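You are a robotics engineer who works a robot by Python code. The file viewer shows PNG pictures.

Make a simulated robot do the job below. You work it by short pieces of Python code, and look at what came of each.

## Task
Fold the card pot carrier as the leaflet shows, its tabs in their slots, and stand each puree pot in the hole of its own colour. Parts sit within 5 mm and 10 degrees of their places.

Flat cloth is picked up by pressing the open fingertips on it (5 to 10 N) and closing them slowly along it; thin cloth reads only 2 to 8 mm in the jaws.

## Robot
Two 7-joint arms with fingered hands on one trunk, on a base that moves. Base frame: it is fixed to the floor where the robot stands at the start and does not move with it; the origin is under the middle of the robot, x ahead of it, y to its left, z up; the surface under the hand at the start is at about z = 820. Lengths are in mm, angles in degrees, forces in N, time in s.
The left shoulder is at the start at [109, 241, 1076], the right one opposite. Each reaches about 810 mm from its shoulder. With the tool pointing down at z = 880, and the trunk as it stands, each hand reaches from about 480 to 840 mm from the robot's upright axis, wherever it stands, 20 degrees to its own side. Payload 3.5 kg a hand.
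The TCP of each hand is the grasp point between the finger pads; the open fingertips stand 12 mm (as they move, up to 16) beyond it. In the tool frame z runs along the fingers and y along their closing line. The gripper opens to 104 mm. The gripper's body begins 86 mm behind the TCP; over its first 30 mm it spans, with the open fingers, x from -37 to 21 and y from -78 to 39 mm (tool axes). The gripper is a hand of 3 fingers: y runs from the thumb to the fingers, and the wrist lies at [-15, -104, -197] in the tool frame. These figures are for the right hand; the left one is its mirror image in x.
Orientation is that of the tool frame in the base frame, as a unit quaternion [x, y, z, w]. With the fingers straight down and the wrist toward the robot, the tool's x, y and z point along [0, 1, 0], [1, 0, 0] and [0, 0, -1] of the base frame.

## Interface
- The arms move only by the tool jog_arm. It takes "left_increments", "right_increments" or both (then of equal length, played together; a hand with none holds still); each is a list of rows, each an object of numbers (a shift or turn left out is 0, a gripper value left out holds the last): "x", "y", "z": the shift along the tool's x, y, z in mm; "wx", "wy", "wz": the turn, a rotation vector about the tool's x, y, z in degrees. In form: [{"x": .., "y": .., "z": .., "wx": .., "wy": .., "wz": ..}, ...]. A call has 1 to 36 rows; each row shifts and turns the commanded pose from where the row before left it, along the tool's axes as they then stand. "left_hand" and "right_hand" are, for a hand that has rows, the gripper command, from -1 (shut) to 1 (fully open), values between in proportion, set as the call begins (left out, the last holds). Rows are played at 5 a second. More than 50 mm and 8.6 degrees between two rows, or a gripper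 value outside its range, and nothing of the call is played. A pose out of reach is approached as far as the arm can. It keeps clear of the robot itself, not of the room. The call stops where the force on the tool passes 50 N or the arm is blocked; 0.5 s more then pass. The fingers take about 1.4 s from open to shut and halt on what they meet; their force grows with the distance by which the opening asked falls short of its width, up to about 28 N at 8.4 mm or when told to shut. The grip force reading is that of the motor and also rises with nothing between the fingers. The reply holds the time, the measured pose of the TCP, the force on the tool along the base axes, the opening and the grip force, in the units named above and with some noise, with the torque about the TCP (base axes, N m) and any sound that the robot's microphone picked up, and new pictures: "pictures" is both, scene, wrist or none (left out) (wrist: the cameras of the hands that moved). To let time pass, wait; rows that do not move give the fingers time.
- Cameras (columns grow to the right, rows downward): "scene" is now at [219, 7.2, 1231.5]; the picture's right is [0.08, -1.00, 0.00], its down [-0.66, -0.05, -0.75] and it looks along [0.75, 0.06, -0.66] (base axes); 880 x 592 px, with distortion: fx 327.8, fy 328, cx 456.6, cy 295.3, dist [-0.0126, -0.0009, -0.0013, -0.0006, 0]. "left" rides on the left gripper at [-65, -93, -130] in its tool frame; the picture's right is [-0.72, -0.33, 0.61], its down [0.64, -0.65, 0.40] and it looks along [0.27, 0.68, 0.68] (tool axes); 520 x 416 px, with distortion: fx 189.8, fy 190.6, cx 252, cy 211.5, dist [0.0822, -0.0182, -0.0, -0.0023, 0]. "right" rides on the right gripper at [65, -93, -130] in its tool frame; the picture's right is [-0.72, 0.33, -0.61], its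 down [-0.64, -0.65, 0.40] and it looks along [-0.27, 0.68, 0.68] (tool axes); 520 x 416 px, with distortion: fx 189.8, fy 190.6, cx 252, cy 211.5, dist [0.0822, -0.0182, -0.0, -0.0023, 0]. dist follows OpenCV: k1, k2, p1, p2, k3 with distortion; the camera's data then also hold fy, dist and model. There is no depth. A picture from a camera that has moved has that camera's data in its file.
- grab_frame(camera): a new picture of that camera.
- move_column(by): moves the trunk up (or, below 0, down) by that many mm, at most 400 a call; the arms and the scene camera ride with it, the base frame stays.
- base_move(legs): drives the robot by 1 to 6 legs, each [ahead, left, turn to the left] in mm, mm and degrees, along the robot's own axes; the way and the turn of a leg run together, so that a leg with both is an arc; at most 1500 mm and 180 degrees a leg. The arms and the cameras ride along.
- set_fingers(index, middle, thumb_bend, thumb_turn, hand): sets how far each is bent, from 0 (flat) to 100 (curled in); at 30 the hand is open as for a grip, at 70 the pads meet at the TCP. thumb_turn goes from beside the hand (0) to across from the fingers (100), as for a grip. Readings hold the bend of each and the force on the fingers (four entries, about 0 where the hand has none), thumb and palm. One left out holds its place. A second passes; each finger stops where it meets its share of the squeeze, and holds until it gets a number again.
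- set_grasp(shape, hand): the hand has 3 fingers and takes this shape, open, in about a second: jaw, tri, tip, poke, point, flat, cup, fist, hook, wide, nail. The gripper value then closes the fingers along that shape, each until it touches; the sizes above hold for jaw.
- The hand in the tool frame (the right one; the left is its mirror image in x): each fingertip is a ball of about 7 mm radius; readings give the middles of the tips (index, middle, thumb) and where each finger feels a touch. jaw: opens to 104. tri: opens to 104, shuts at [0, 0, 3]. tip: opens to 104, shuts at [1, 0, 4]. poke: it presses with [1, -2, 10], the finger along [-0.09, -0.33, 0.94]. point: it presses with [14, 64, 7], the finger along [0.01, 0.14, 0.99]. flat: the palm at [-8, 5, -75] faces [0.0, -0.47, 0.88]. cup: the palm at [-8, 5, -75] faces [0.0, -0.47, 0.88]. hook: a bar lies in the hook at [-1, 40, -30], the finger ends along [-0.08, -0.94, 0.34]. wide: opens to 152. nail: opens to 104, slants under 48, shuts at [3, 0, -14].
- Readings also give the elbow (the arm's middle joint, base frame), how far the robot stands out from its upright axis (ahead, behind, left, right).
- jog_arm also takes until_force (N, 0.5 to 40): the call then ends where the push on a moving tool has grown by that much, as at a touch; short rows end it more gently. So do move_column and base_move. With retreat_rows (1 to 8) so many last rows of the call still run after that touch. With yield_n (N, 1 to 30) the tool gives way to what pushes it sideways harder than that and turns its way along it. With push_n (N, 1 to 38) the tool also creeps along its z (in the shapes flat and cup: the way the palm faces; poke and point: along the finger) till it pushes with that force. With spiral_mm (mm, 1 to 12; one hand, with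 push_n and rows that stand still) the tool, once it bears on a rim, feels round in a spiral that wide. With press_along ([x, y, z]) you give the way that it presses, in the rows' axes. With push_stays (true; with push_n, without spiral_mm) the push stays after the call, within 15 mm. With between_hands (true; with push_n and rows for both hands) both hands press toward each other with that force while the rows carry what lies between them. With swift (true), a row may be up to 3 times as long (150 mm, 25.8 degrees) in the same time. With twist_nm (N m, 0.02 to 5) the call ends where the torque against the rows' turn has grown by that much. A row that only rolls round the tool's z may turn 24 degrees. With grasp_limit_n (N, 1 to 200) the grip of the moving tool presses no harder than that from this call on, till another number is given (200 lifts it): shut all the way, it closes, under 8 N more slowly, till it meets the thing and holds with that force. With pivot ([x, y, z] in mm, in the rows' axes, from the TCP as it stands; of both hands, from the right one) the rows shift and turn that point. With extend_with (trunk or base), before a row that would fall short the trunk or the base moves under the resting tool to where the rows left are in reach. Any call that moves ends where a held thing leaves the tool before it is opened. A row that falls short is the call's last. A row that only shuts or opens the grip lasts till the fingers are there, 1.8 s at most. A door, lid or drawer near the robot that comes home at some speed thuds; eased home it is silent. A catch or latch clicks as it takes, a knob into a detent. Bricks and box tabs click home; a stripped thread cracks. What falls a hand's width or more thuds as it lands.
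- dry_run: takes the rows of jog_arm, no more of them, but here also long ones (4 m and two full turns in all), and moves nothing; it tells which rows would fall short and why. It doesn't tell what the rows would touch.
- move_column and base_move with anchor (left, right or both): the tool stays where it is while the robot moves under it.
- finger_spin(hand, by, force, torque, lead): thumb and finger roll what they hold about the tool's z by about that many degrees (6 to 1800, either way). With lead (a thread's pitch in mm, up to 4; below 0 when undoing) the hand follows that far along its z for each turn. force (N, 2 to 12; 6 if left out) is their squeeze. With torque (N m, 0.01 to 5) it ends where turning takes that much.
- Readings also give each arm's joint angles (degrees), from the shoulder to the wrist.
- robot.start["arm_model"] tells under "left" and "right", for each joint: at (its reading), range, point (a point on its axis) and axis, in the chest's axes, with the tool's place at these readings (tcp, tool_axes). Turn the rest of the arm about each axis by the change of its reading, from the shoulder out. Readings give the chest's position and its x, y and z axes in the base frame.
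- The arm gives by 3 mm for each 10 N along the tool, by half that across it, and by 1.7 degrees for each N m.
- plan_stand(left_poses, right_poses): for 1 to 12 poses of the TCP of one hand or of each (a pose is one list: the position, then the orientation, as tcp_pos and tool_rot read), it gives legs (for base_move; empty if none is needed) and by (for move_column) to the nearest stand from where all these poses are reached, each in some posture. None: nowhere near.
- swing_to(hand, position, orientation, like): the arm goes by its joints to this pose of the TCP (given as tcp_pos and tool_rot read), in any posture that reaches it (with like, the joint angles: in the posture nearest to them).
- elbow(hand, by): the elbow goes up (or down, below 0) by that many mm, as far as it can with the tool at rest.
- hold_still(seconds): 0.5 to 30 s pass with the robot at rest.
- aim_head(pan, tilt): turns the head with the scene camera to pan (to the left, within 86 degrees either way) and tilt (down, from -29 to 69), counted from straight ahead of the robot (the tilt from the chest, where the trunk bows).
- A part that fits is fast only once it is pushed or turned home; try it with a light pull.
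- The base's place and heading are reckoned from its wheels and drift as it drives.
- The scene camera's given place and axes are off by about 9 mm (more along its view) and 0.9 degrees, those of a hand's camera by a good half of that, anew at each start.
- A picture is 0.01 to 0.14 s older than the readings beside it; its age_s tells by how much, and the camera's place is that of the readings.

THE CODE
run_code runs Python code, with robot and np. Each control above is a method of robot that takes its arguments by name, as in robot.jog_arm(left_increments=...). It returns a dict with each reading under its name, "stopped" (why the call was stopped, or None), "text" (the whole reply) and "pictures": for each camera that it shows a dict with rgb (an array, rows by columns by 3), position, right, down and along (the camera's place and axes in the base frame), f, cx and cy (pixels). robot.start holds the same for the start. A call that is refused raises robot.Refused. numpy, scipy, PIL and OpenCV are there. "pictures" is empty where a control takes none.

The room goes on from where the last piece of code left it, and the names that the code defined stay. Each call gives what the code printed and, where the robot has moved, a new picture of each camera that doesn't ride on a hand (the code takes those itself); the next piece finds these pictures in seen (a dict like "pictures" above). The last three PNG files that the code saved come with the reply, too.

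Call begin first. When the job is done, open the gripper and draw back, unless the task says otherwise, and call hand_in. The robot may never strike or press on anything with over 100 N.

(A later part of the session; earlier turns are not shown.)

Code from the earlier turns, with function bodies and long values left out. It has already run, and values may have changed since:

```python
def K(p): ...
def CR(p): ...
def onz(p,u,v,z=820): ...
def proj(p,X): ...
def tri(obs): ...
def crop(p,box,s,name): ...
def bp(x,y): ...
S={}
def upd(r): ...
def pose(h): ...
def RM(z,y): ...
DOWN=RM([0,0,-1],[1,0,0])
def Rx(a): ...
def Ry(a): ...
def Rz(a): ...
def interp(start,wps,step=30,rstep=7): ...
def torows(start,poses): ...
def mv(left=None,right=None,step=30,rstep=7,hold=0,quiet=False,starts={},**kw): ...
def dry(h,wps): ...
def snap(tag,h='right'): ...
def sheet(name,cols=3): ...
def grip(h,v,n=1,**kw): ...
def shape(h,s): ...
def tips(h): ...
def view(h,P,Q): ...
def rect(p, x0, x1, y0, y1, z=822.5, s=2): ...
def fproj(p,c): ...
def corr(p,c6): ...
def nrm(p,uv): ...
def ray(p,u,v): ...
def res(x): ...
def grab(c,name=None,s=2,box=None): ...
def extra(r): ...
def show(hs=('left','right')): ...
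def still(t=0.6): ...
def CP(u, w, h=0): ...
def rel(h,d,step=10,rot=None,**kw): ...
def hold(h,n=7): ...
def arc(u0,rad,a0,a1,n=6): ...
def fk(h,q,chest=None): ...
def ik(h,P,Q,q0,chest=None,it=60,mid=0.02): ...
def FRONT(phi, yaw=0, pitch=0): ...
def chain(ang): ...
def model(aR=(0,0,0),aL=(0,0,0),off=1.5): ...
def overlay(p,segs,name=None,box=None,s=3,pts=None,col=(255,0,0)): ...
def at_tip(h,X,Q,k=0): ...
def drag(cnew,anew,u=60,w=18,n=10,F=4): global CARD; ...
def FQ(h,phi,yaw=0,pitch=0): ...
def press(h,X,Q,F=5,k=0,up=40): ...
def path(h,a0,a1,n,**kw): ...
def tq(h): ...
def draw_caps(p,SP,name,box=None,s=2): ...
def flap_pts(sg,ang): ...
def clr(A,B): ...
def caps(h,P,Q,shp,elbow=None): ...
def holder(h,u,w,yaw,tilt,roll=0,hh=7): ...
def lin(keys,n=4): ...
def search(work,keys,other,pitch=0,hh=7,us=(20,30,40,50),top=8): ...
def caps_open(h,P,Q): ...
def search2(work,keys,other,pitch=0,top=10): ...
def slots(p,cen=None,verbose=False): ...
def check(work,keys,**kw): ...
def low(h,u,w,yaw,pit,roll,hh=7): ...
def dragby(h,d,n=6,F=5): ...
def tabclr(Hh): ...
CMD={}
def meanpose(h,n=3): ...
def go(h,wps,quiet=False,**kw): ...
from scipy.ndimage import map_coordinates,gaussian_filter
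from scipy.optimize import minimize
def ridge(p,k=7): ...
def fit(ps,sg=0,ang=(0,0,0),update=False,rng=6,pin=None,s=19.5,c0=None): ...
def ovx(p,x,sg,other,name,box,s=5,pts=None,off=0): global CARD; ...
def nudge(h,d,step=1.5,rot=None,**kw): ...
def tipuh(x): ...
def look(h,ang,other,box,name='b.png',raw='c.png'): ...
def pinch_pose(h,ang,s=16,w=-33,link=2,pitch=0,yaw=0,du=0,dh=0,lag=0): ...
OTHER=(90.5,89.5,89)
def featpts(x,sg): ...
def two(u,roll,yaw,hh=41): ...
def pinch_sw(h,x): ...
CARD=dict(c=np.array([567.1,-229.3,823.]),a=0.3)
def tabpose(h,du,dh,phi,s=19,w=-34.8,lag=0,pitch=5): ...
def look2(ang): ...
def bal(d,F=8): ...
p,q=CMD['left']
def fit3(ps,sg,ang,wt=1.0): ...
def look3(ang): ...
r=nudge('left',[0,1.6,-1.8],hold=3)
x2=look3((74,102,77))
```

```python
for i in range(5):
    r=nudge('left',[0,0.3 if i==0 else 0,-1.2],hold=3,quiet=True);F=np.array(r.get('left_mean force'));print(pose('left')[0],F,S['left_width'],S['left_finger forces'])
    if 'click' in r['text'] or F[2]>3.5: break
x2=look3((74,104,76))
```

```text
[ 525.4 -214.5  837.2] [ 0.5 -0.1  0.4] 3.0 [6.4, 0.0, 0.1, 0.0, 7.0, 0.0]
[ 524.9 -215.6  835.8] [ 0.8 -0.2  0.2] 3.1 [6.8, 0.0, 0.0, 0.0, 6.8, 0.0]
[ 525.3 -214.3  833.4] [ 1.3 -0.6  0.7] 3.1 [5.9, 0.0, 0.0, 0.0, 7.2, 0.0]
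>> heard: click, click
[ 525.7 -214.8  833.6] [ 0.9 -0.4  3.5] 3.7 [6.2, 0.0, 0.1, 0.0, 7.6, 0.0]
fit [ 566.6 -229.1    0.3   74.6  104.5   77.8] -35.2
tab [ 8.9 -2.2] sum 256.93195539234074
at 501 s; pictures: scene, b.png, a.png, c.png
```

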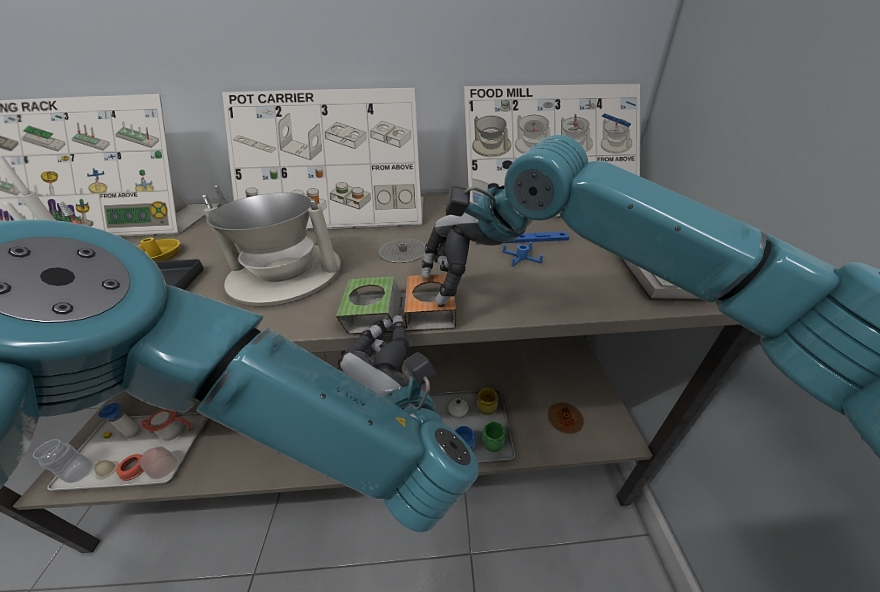

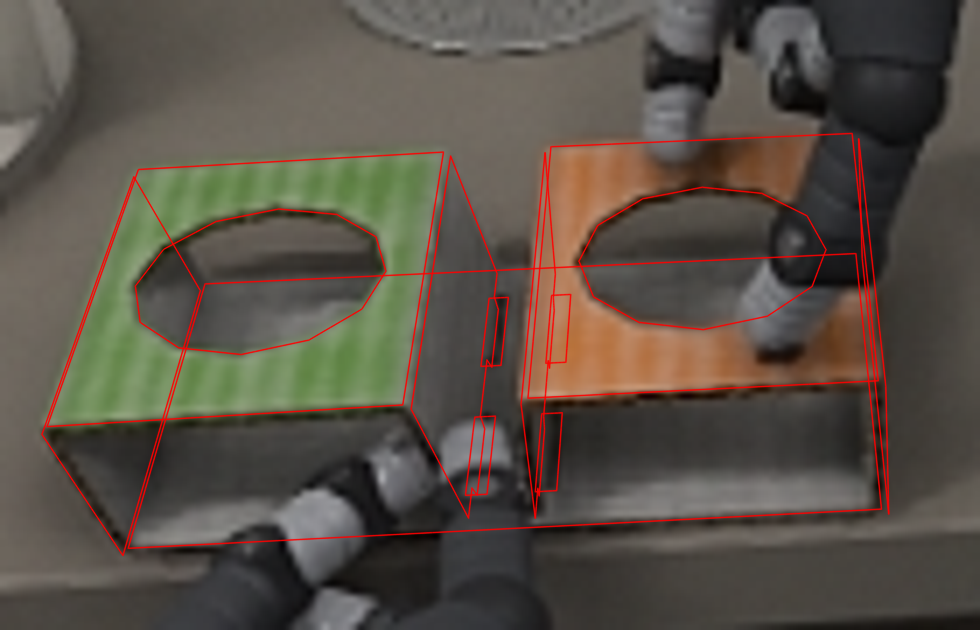

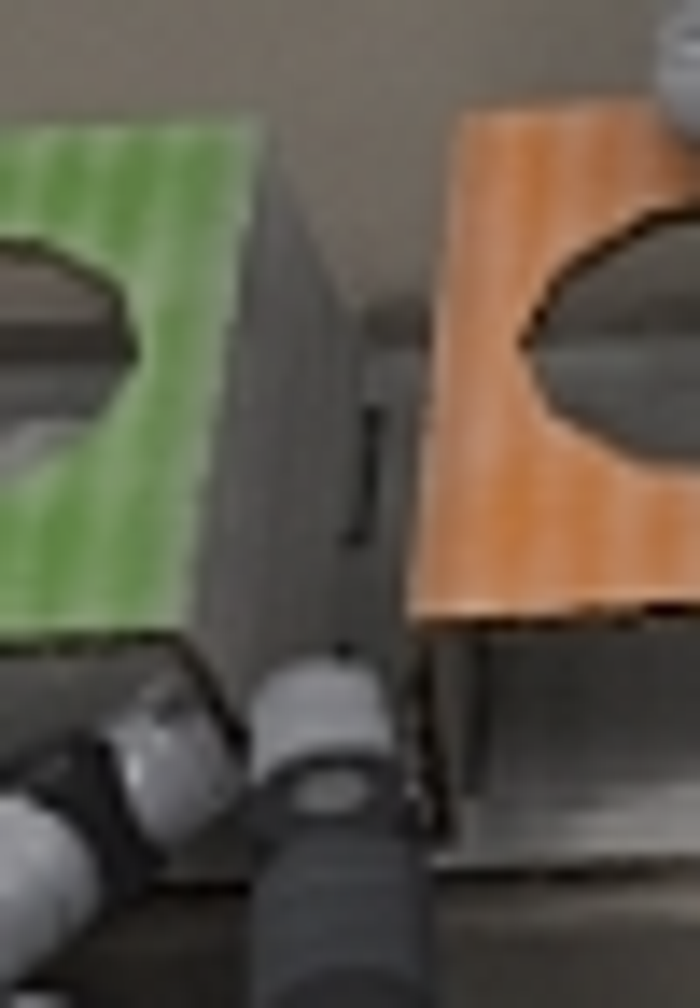

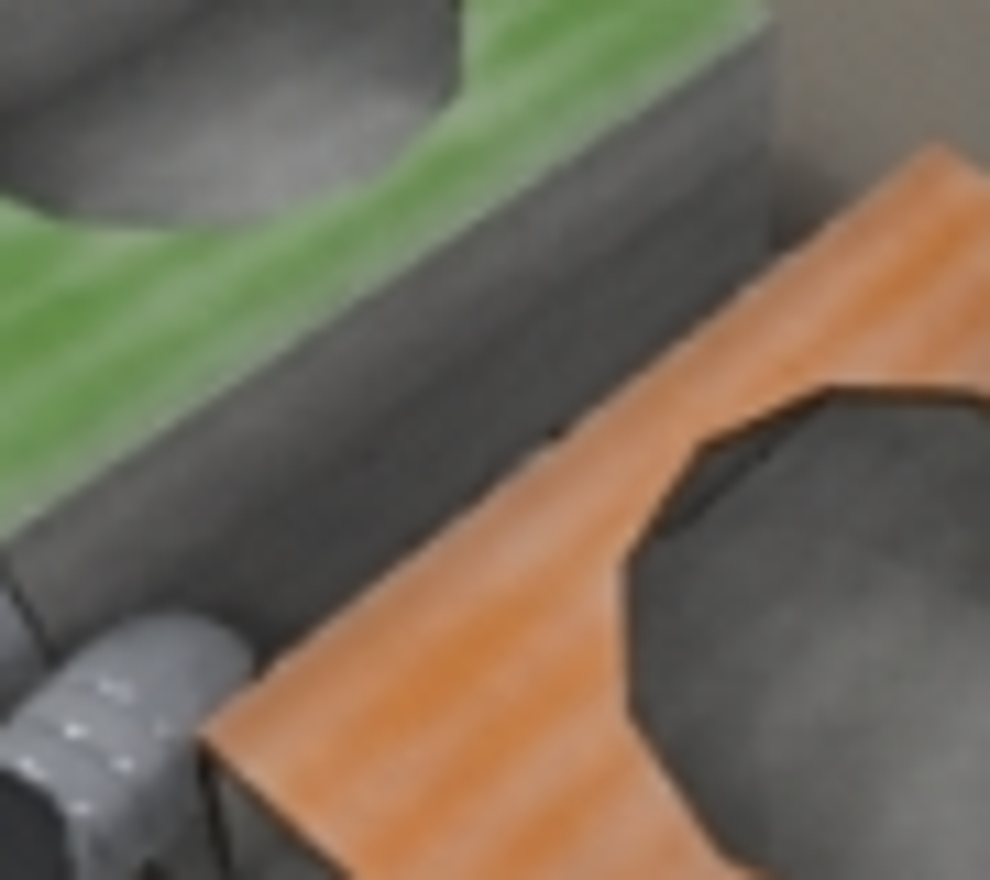

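```python
r=still();print(r['text'])
```

```text
meanF L [1.11, -0.43, 3.51] R [0.82, 0.33, 7.13] touch [[-2.0, 0.1, 3.9], None, [-0.5, -3.9, 1.6]] [[-6.2, 39.2, 11.0], None, [-6.2, -40.4, 10.4]]
time_s: 501.1
left_tcp_pos: [525.8, -214.8, 833.5]
left_tool_rot: [0.011, 0.703, -0.16, 0.693]
left_force: [0.5, -1.2, 2.9]
left_mean force: [1.11, -0.43, 3.51]
left_wrist_torque: [-0.01, -0.01, -0.01]
left_width: 3.7
left_finger_force: 9.0
left_shape: tip
left_bend: [71.0, 100.0, 68.0, 100.0]
left_finger forces: [6.3, 0.0, 0.0, 0.0, 7.8, 0.1]
left_fingertips: [[-1.7, 4.8, 2.8], [9.5, -2.0, -59.6], [-0.4, -9.3, 2.1]]
left_touch: [[-2.0, 0.1, 3.9], -, [-0.5, -3.9, 1.6]]
left_joint angles: [119.7, -0.5, -129.0, 105.2, 28.4, -111.4, -122.3]
left_elbow: [329.3, -53.0, 1017.2]
right_tcp_pos: [565.8, -276.5, 868.7]
right_tool_rot: [0.582, 0.784, 0.126, -0.175]
right_force: [1.5, 0.2, 7.5]
right_mean force: [0.82, 0.33, 7.13]
right_still pressing with: 8
right_wrist_torque: [0.02, -0.08, -0.07]
right_width: 59.1
right_finger_force: 0.1
right_shape: tip
right_bend: [47.0, 93.0, 47.0, 100.0]
right_finger forces: [4.7, 0.0, 0.0, 0.0, 2.5, 0.0]
right_fingertips: [[0.1, 35.9, 3.5], [-8.8, -4.2, -47.5], [-0.4, -36.7, 3.1]]
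right_touch: [[-6.2, 39.2, 11.0], -, [-6.2, -40.4, 10.4]]
right_joint angles: [105.4, 22.6, -70.9, 79.2, 75.2, -62.7, 46.9]
right_elbow: [318.4, -600.6, 975.0]
trunk travel left (down, up): [-90.0, 664.0]
robot x, y, heading: [-114.9, -274.1, 0.1]
stands out: [741.0, 240.0, 305.0, 406.0]
chest position: [8.9, -271.6, 995.3]
chest axes: [[0.9355, 0.0011, -0.3533], [-0.0011, 1.0, 0.0001], [0.3533, 0.0004, 0.9355]]
head pan, tilt: [-4.1, 36.0]
at 501 s; pictures: scene
```

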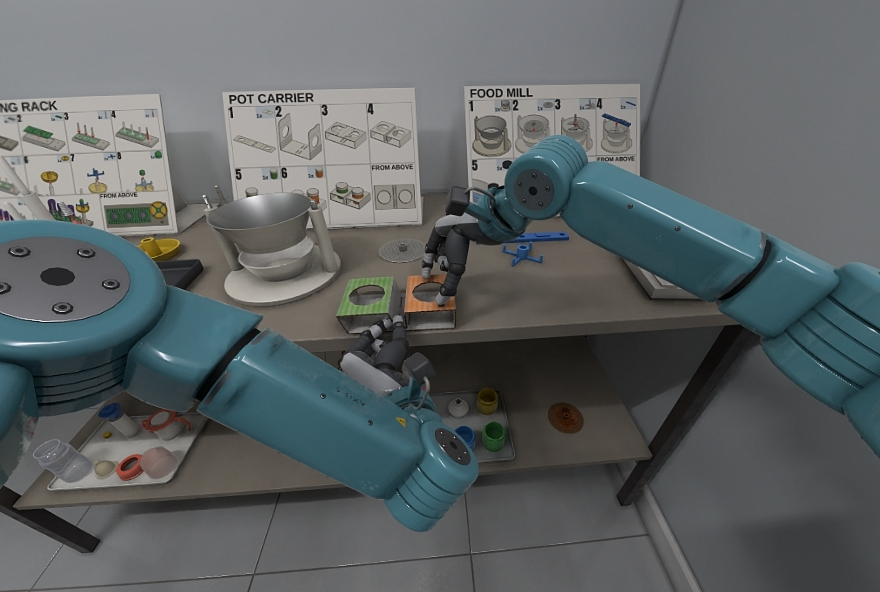

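```python
r=upd(robot.set_fingers(hand='left',index=66));extra(r)
r=still();show('left');print(S['left_bend'],tips('left'))
x2=look3((74,104,76))
```

```text
meanF L [0.13, -0.77, 0.45] R [-0.87, -0.83, 7.46] touch [None, None, [-1.3, -7.5, 2.1]] [[-5.5, 38.5, 10.8], None, [-3.8, -40.4, 10.9]]
left p [ 525.2 -215.   833.1] z [0.97, -0.24, 0.01] y [0.24, 0.95, -0.21] F [-0.1, -0.3, 1.0] w 4.5 ff [0.0, 0.0, 0.0, 0.0, 1.5, 0.0] q [120, 0, -129, 105, 28, -111, -122] elb [329, -53, 1017]
[69.0, 100.0, 68.0, 100.0] [[ 530.2 -205.8  832.5]
 [ 466.5 -204.4  823.8]
 [ 526.1 -224.8  837.7]]
fit [ 566.5 -229.1    0.3   74.6  104.6   80.1] -35.9
tab [10.3 -2.6] sum 259.2607915878596
at 503 s; pictures: scene, b.png, a.png, c.png
```

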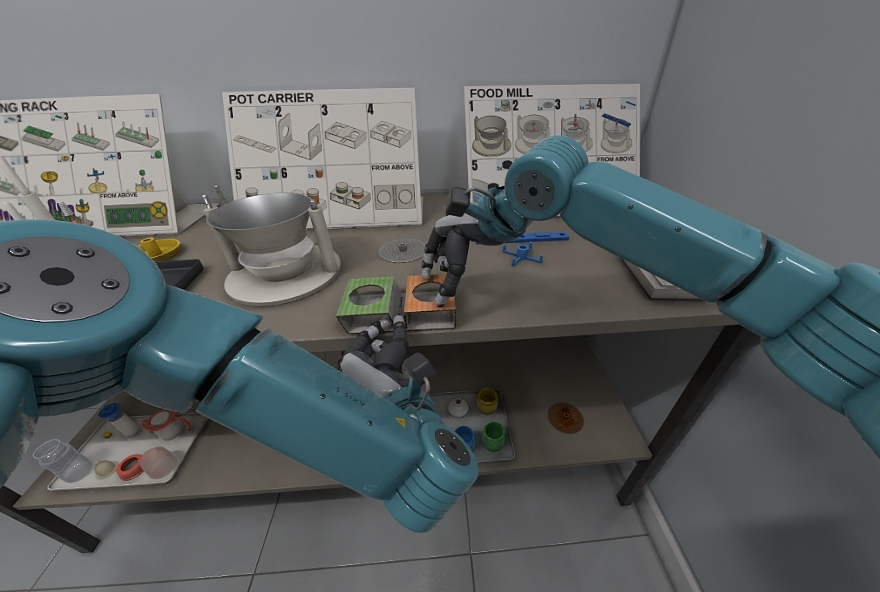

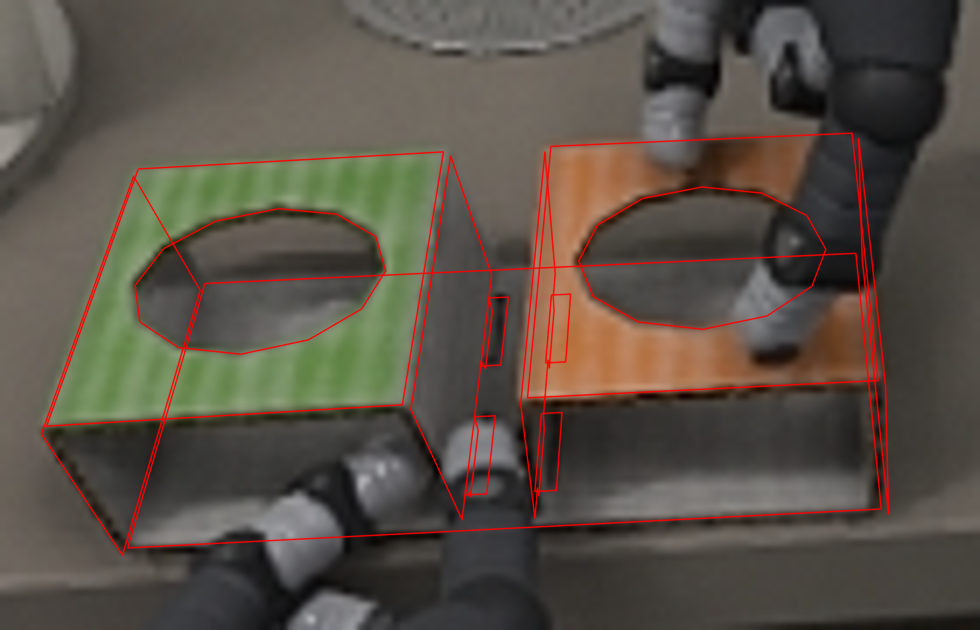

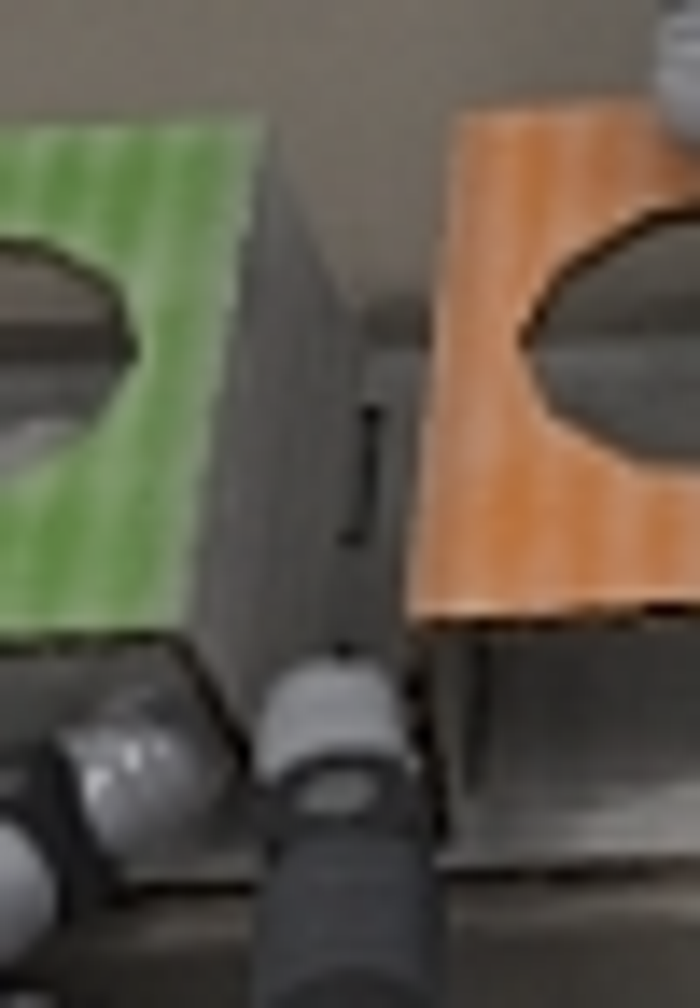

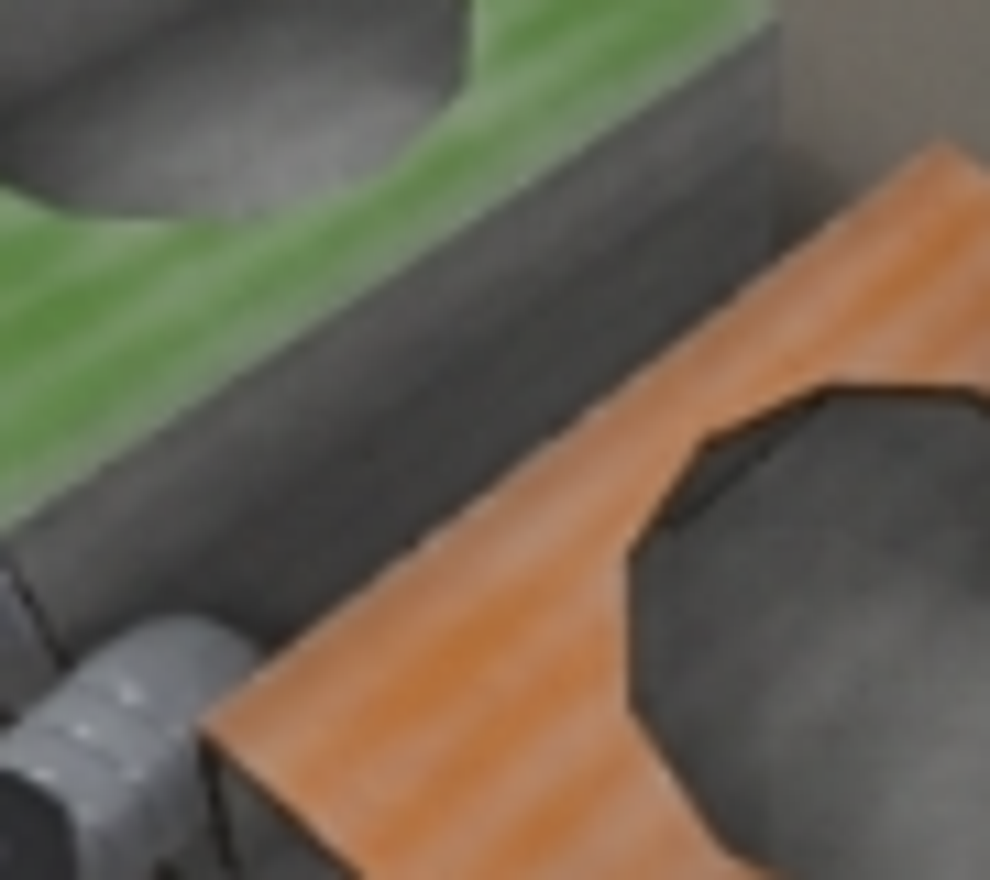

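```python
r=nudge('left',[-5,-0.3,0],hold=3,step=1.0);print(r.get('left_mean force'))
if abs(r.get('left_mean force')[0])<4 and 'click' not in r['text']:
    r=nudge('left',[-25,0,0],hold=3,step=4);print(r.get('left_mean force'))
x2=look3((80,100,80))
```

```text
left p [ 520.1 -216.2  833.7] z [0.97, -0.24, 0.01] y [0.24, 0.95, -0.21] F [0.3, 0.1, 0.1] w 4.5 ff [0.1, 0.0, 0.0, 0.0, 0.4, 0.0] q [120, 0, -129, 106, 29, -112, -122] elb [329, -57, 1020]
   err [ 1.  -1.2 -0.3]
[0.17, -0.39, 0.06]
left p [ 494.8 -216.1  831.9] z [0.97, -0.24, 0.01] y [0.24, 0.95, -0.21] F [0.0, 0.6, 0.6] w 6.7 ff [0.0, 0.1, 0.1, 0.0, 0.1, 0.0] q [121, -3, -131, 110, 33, -115, -117] elb [325, -69, 1026]
   err [ 0.7 -1.1 -2.1]
[0.06, 0.2, 0.0]
fit [ 566.4 -229.3    0.3   72.6  105.9   74.6] -37.5
tab [ 7.8 -1.3] sum 253.1072273074064
at 508 s; pictures: scene, b.png, a.png, c.png
```

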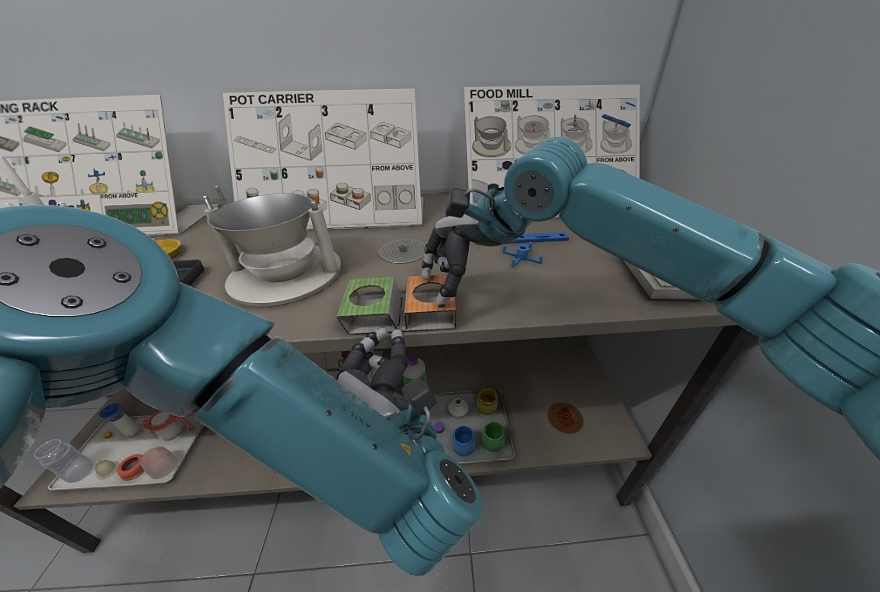

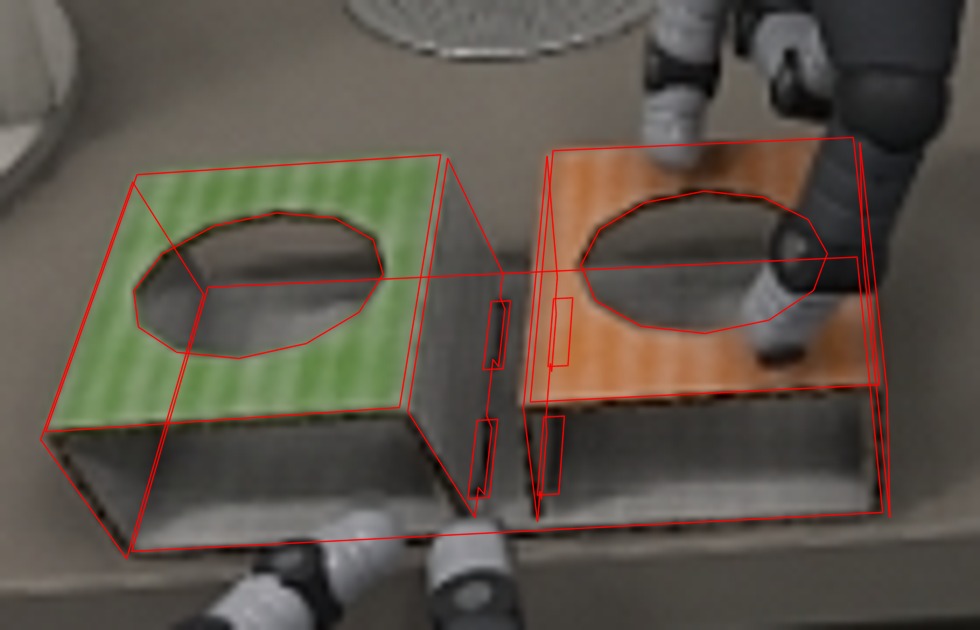

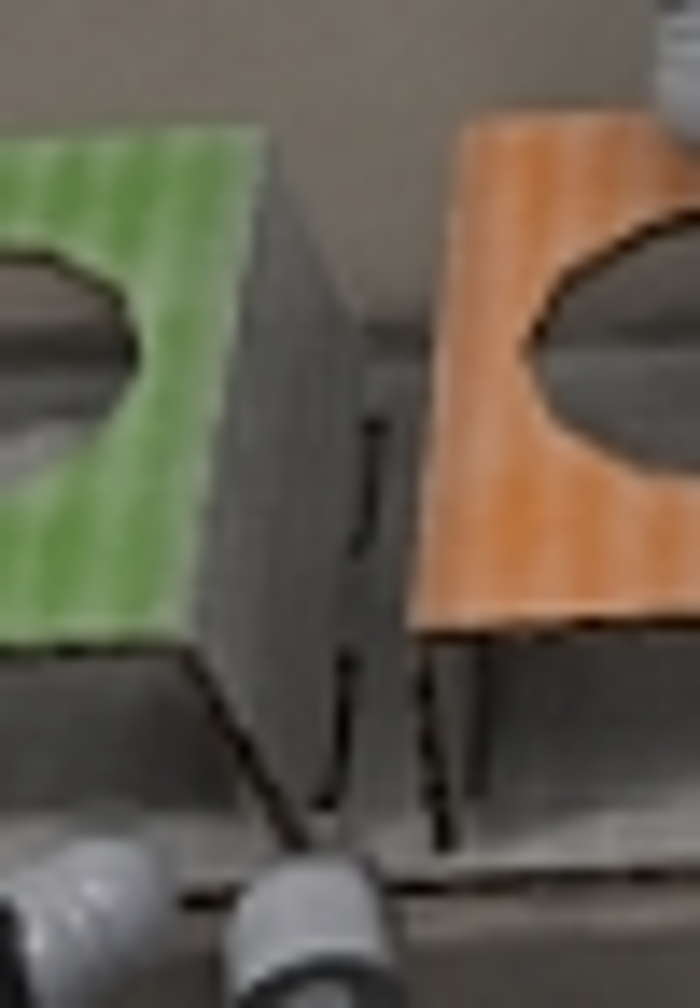

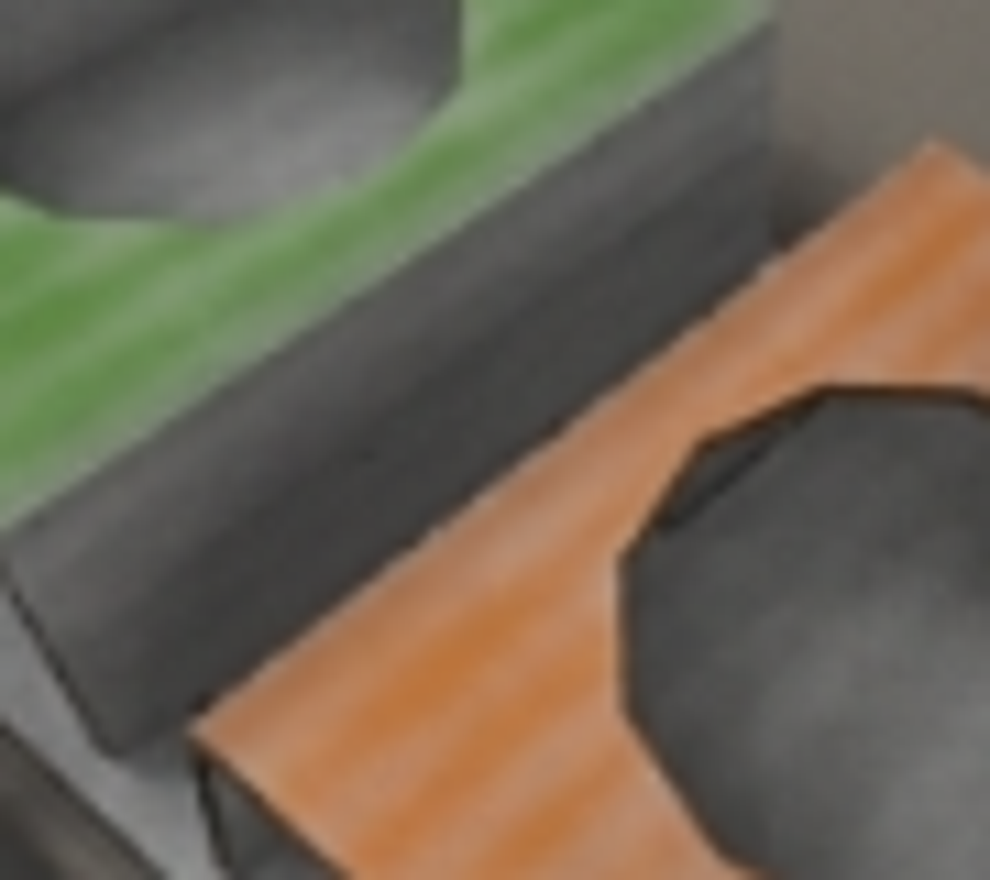

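```python
print(pose('right')[1].as_matrix().round(3),tips('right'))
print(robot.start['arm_model']['left']['range'])
```

```text
[[-0.3  1.  -0.1]
 [ 0.9  0.3  0.4]
 [ 0.4 -0.  -0.9]] [[ 601.1 -265.4  865.1]
 [ 570.9 -304.3  908. ]
 [ 530.5 -285.9  867.5]]
[[-66.0, 170.0], [-23.0, 147.0], [-147.0, 147.0], [2.0, 144.0], [-164.0, 164.0], [-115.0, 115.0], [-172.0, 172.0]]
at 508 s; pictures: none, as the robot has not moved
```

```python
CMD.pop('left',None)
QL=Rz(-12)*Rx(-22)*DOWN
wp=[(np.array([488,-185,865.]),FQ('left',225,10)),(np.array([488,-160,900.]),FQ('left',175,10)),(np.array([492,-150,920.]),FQ('left',125,10)),(np.array([540,-165,930.]),QL)]
r=dry('left',wp)
CRt=caps('right',*pose('right'),'tip',S['right_elbow'])
for P,Q in interp(pose('left'),wp,30,20):
    C=caps('left',P,Q,'tip');on=C[C[:,0]+C[:,3]>515]
    print(np.round(P),'RH',clr(C,CRt),'minz on table',np.round((on[:,2]-on[:,3]).min()) if len(on) else None,'mill',np.round((np.hypot(C[:,0]-690,C[:,1])-C[:,3]-105).min()))
```

```text
every row is in reach
left fingertips at the last pose, as now bent (base frame): [[550.0, -173.0, 931.0], [544.0, -133.0, 984.0], [531.0, -163.0, 930.0]]
[ 491. -201.  848.] RH 81 minz on table None mill 162.0
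[ 488. -185.  865.] RH 95 minz on table None mill 155.0
[ 488. -177.  877.] RH 105 minz on table None mill 150.0
[ 488. -168.  888.] RH 106 minz on table None mill 146.0
[ 488. -160.  900.] RH 110 minz on table None mill 142.0
[ 489. -157.  907.] RH 120 minz on table None mill 137.0
[ 491. -153.  913.] RH 119 minz on table None mill 133.0
[ 492. -150.  920.] RH 116 minz on table None mill 129.0
[ 498. -152.  921.] RH 89 minz on table None mill 126.0
[ 504. -154.  922.] RH 68 minz on table 910.0 mill 123.0
[ 510. -156.  924.] RH 60 minz on table 912.0 mill 121.0
[ 516. -158.  925.] RH 57 minz on table 914.0 mill 119.0
[ 522. -159.  926.] RH 66 minz on table 915.0 mill 118.0
[ 528. -161.  928.] RH 87 minz on table 916.0 mill 100.0
[ 534. -163.  929.] RH 101 minz on table 917.0 mill 74.0
[ 540. -165.  930.] RH 105 minz on table 919.0 mill 51.0
at 508 s; pictures: scene
```

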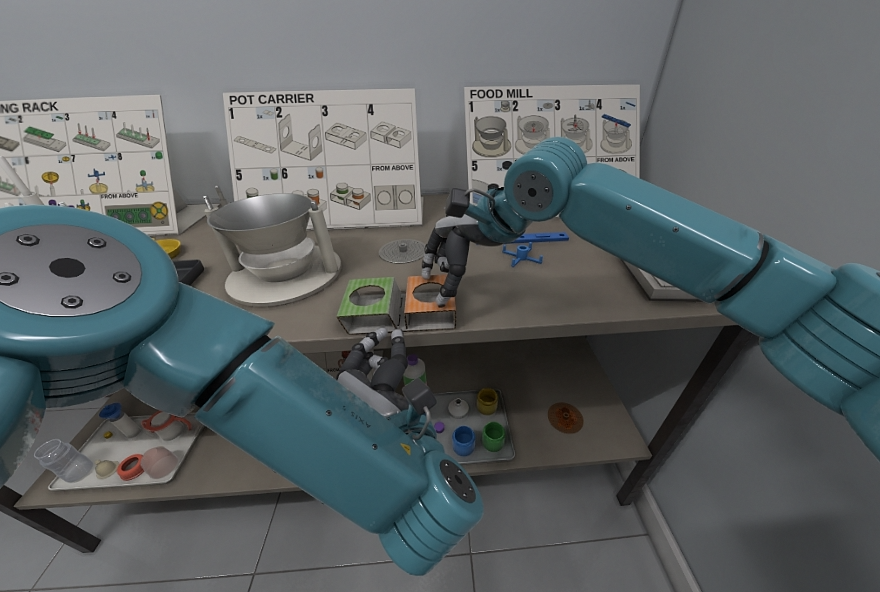

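```python
r=mv(left=wp,step=25,rstep=7,hold=1)
shape('left','tip');grip('left',59/52-1,4);show()
print(S['left_fingertips'],S['right_finger forces'])
grab('left','a.png',2);grab('right','b.png',2)
```

```text
left p [ 541.6 -163.5  931.6] z [-0.07, -0.36, -0.93] y [0.98, -0.2, 0.0] F [-0.2, -0.2, 0.3] w 6.7 ff [0.1, 0.0, 0.0, 0.0, 0.0, 0.0] q [102, 34, -54, 92, 73, -80, 47] elb [291, 121, 968]
left p [ 541.5 -163.9  931.6] z [-0.07, -0.37, -0.93] y [0.98, -0.2, 0.0] F [-0.6, 0.0, 0.3] w 58.9 ff [0.0, 0.0, 0.0, 0.0, 0.0, 0.0] q [102, 34, -54, 92, 73, -80, 47] elb [291, 119, 970]
right p [ 567.4 -278.6  869. ] z [-0.13, 0.4, -0.91] y [0.96, 0.29, -0.01] F [1.5, -1.3, 8.3] w 62.9 ff [0.7, 0.0, 0.0, 0.0, 7.4, 0.0] q [105, 22, -71, 78, 76, -63, 46] elb [314, -599, 973]
[[-0.7, 35.8, 3.8], [8.2, -3.5, -47.0], [-0.1, -36.9, 3.3]] [0.7, 0.0, 0.0, 0.0, 7.4, 0.0]
at 521 s; pictures: scene, a.png, b.png
```

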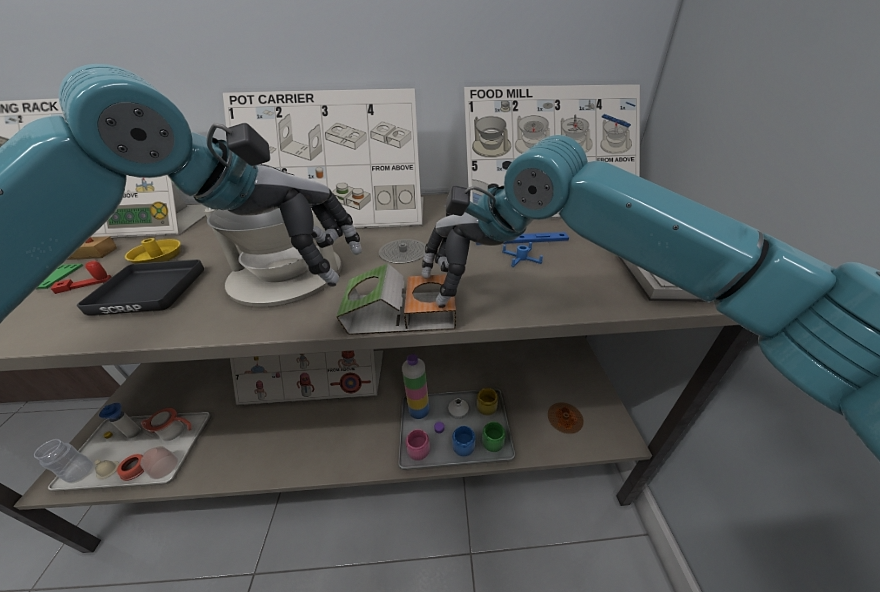

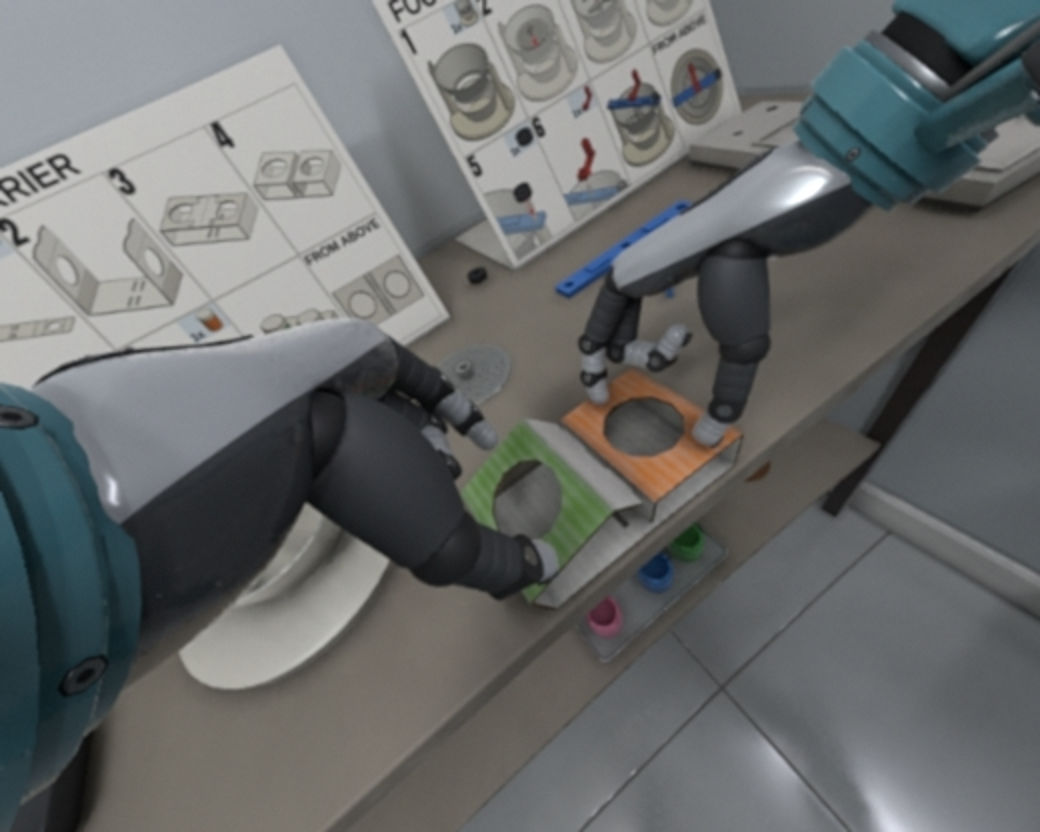

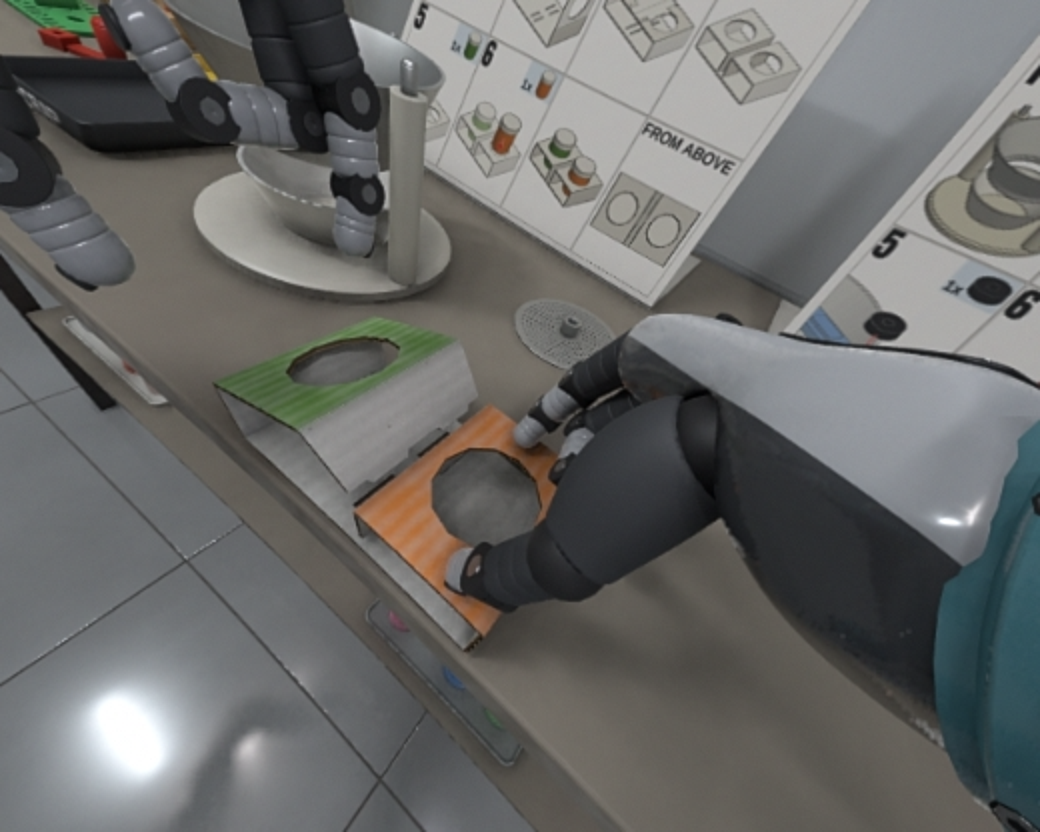

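```python
bal(0.7,8)
ps=[grab('scene'),grab('right'),grab('left')]
x2=fit3(ps,-1,(72,85,60));print(tipuh(x2))
for p in ps: xx=fit3([p],-1,x2[3:]);print(tipuh(xx))
ovx(ps[0],x2,-1,OTHER,'a.png',(330,255,470,345),7,off=-1.5)
ovx(ps[1],x2,-1,OTHER,'b.png',(100,150,280,330),6,off=-1.5)
crop(ps[0],(330,255,470,345),7,'c.png')
```

```text
[8.8, 0.0, 0.0, 0.1, 0.0, 0.0] [0.5, 0.1, 9.0]
fit [ 565.8 -228.     0.3   75.1   81.3   71. ] -88.0
[-1.6 33. ]
fit [ 566.5 -228.9    0.3   73.5   82.9   71. ] -42.3
[-0.7 32.9]
fit [ 565.7 -228.     0.3   75.1   81.3   69.8] -28.7
[-2.2 33.6]
fit [ 566.2 -229.     0.4   70.6   84.8   76. ] -18.0
[ 3.3 31.7]
at 522 s; pictures: scene, a.png, b.png, c.png
```

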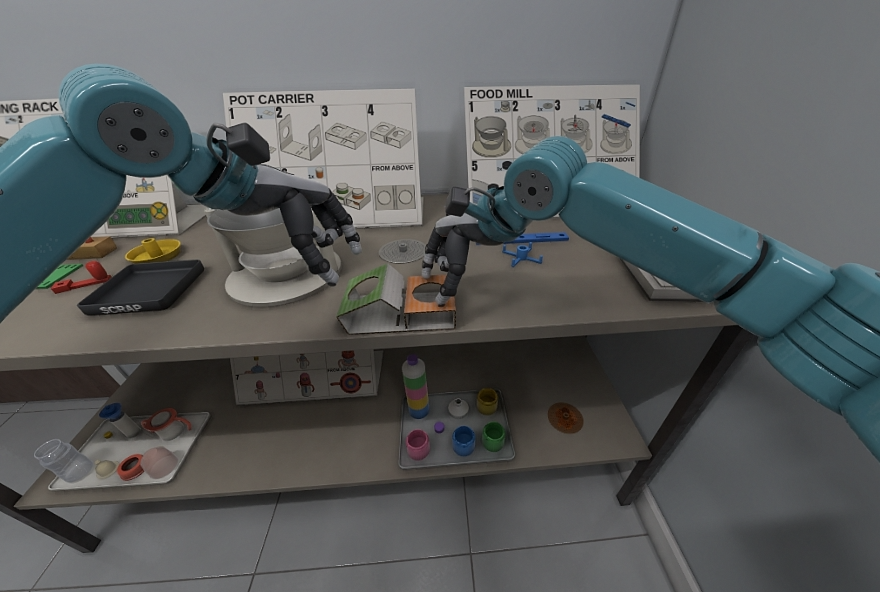

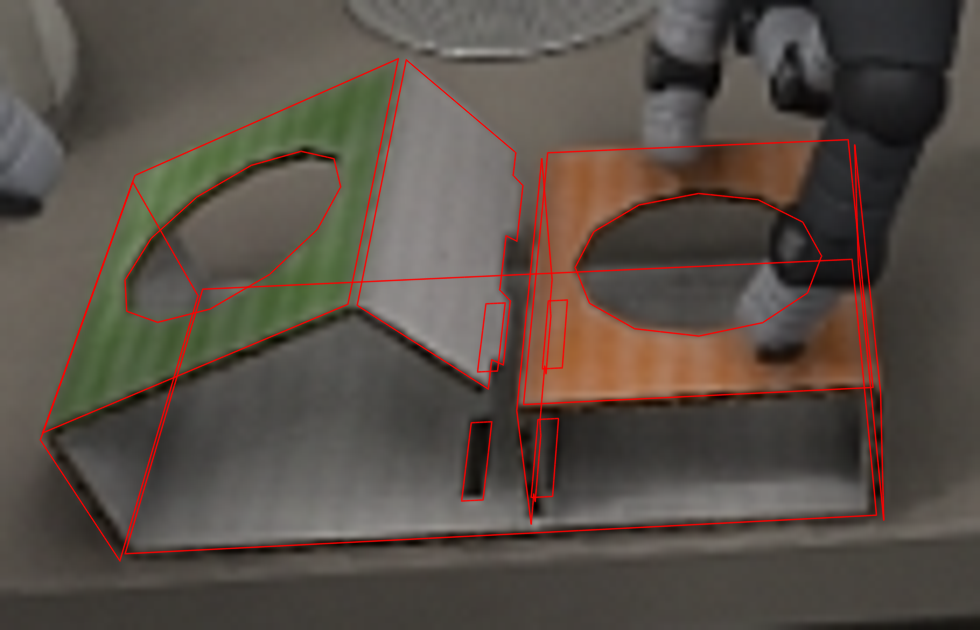

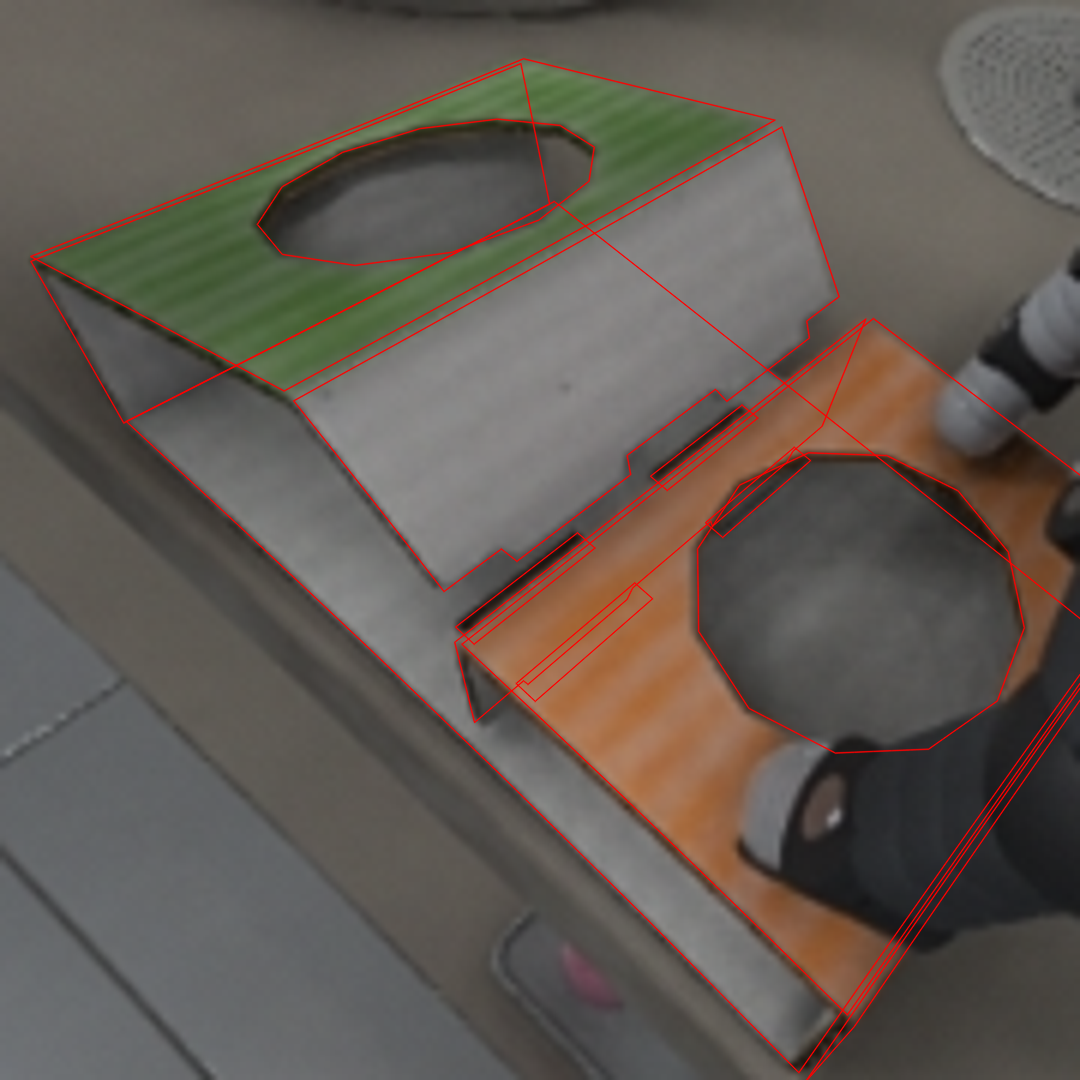

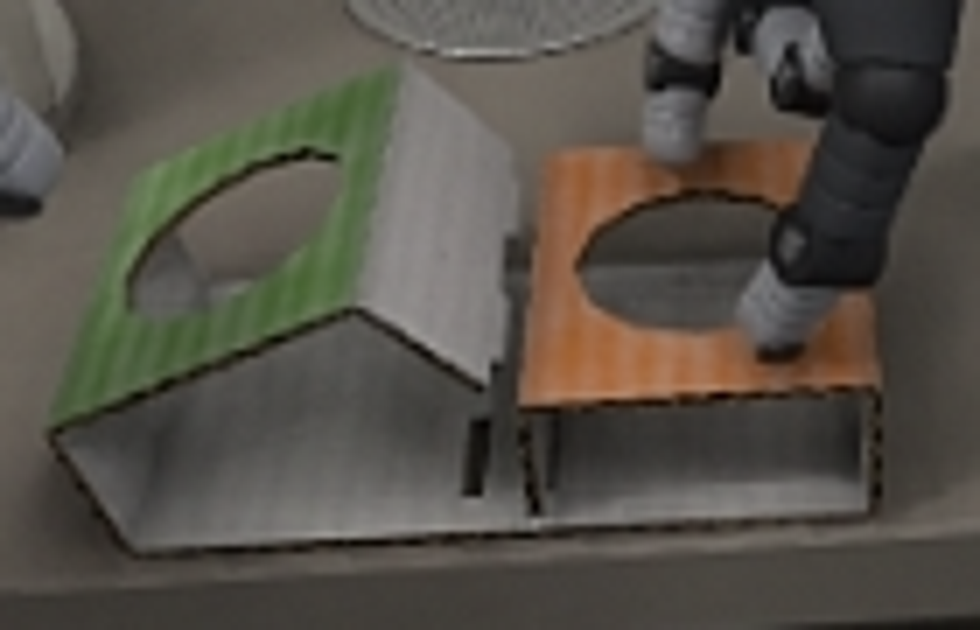

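```python
bal(-0.35,8)
CARD['c']=np.array([566.3,-229.0,823.]);CARD['a']=0.3
QL=Rz(0)*Rx(-20)*DOWN
def ltop(u,hh,Q=None,w=0):
    Q=QL if Q is None else Q
    return CP(-u,w,hh)-Q.apply(np.array(S['left_fingertips'])[[0,2]].mean(0)),Q
wp=[ltop(48,95),ltop(46,70)]
r=dry('left',wp+[ltop(40,40),ltop(22,40)])
CRt=caps('right',*pose('right'),'tip',S['right_elbow'])
for P,Q in wp+[ltop(40,40),ltop(22,40)]:
    C=caps('left',P,Q,'tip');print(np.round(P),'RH',clr(C,CRt),'mill',np.round((np.hypot(C[:,0]-690,C[:,1])-C[:,3]-105).min()))
if 'every row' in r['text']:
    CMD.pop('left',None);go('left',wp,step=12,hold=3);print(tips('left'))
def look4(ang,cams=('scene','right')):
    ps=[grab(c) for c in cams];x=fit3(ps[:1],-1,ang);print('tab',tipuh(x),'sum',x[3:].sum())
    ovx(ps[0],x,-1,OTHER,'a.png',(330,255,470,345),7,off=-1.5);crop(ps[0],(375,268,425,340),14,'b.png')
    crop(ps[1],(100,130,280,330),5,'c.png');return x
x2=look4((74,82,71))
```

```text
[7.6, 0.0, 0.1, 0.0, 0.4, 0.1] [2.0, -0.7, 8.2]
every row is in reach
left fingertips at the last pose, as now bent (base frame): [[602.0, -206.0, 863.0], [563.0, -180.0, 908.0], [529.0, -206.0, 864.0]]
[ 567. -179.  921.] RH 69 mill 47.0
[ 567. -181.  896.] RH 61 mill 49.0
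[ 567. -187.  866.] RH 51 mill 54.0
[ 567. -205.  866.] RH 33 mill 69.0
left p [ 566.2 -182.3  895.6] z [0.0, -0.34, -0.94] y [1.0, 0.0, 0.0] F [-0.9, 0.5, 0.4] w 58.9 ff [0.1, 0.1, 0.0, 0.1, 0.0, 0.0] q [102, 30, -61, 91, 61, -79, 61] elb [302, 98, 964]
   err [-0.4 -0.9 -0.6]
[[ 602.  -184.2  892.3]
 [ 562.6 -158.7  937. ]
 [ 529.3 -183.6  892.5]]
fit [ 566.4 -228.6    0.1   73.1   83.4   69.6] -42.3
tab [-1.1 33.2] sum 226.06250145814596
at 527 s; pictures: scene, a.png, b.png, c.png
```

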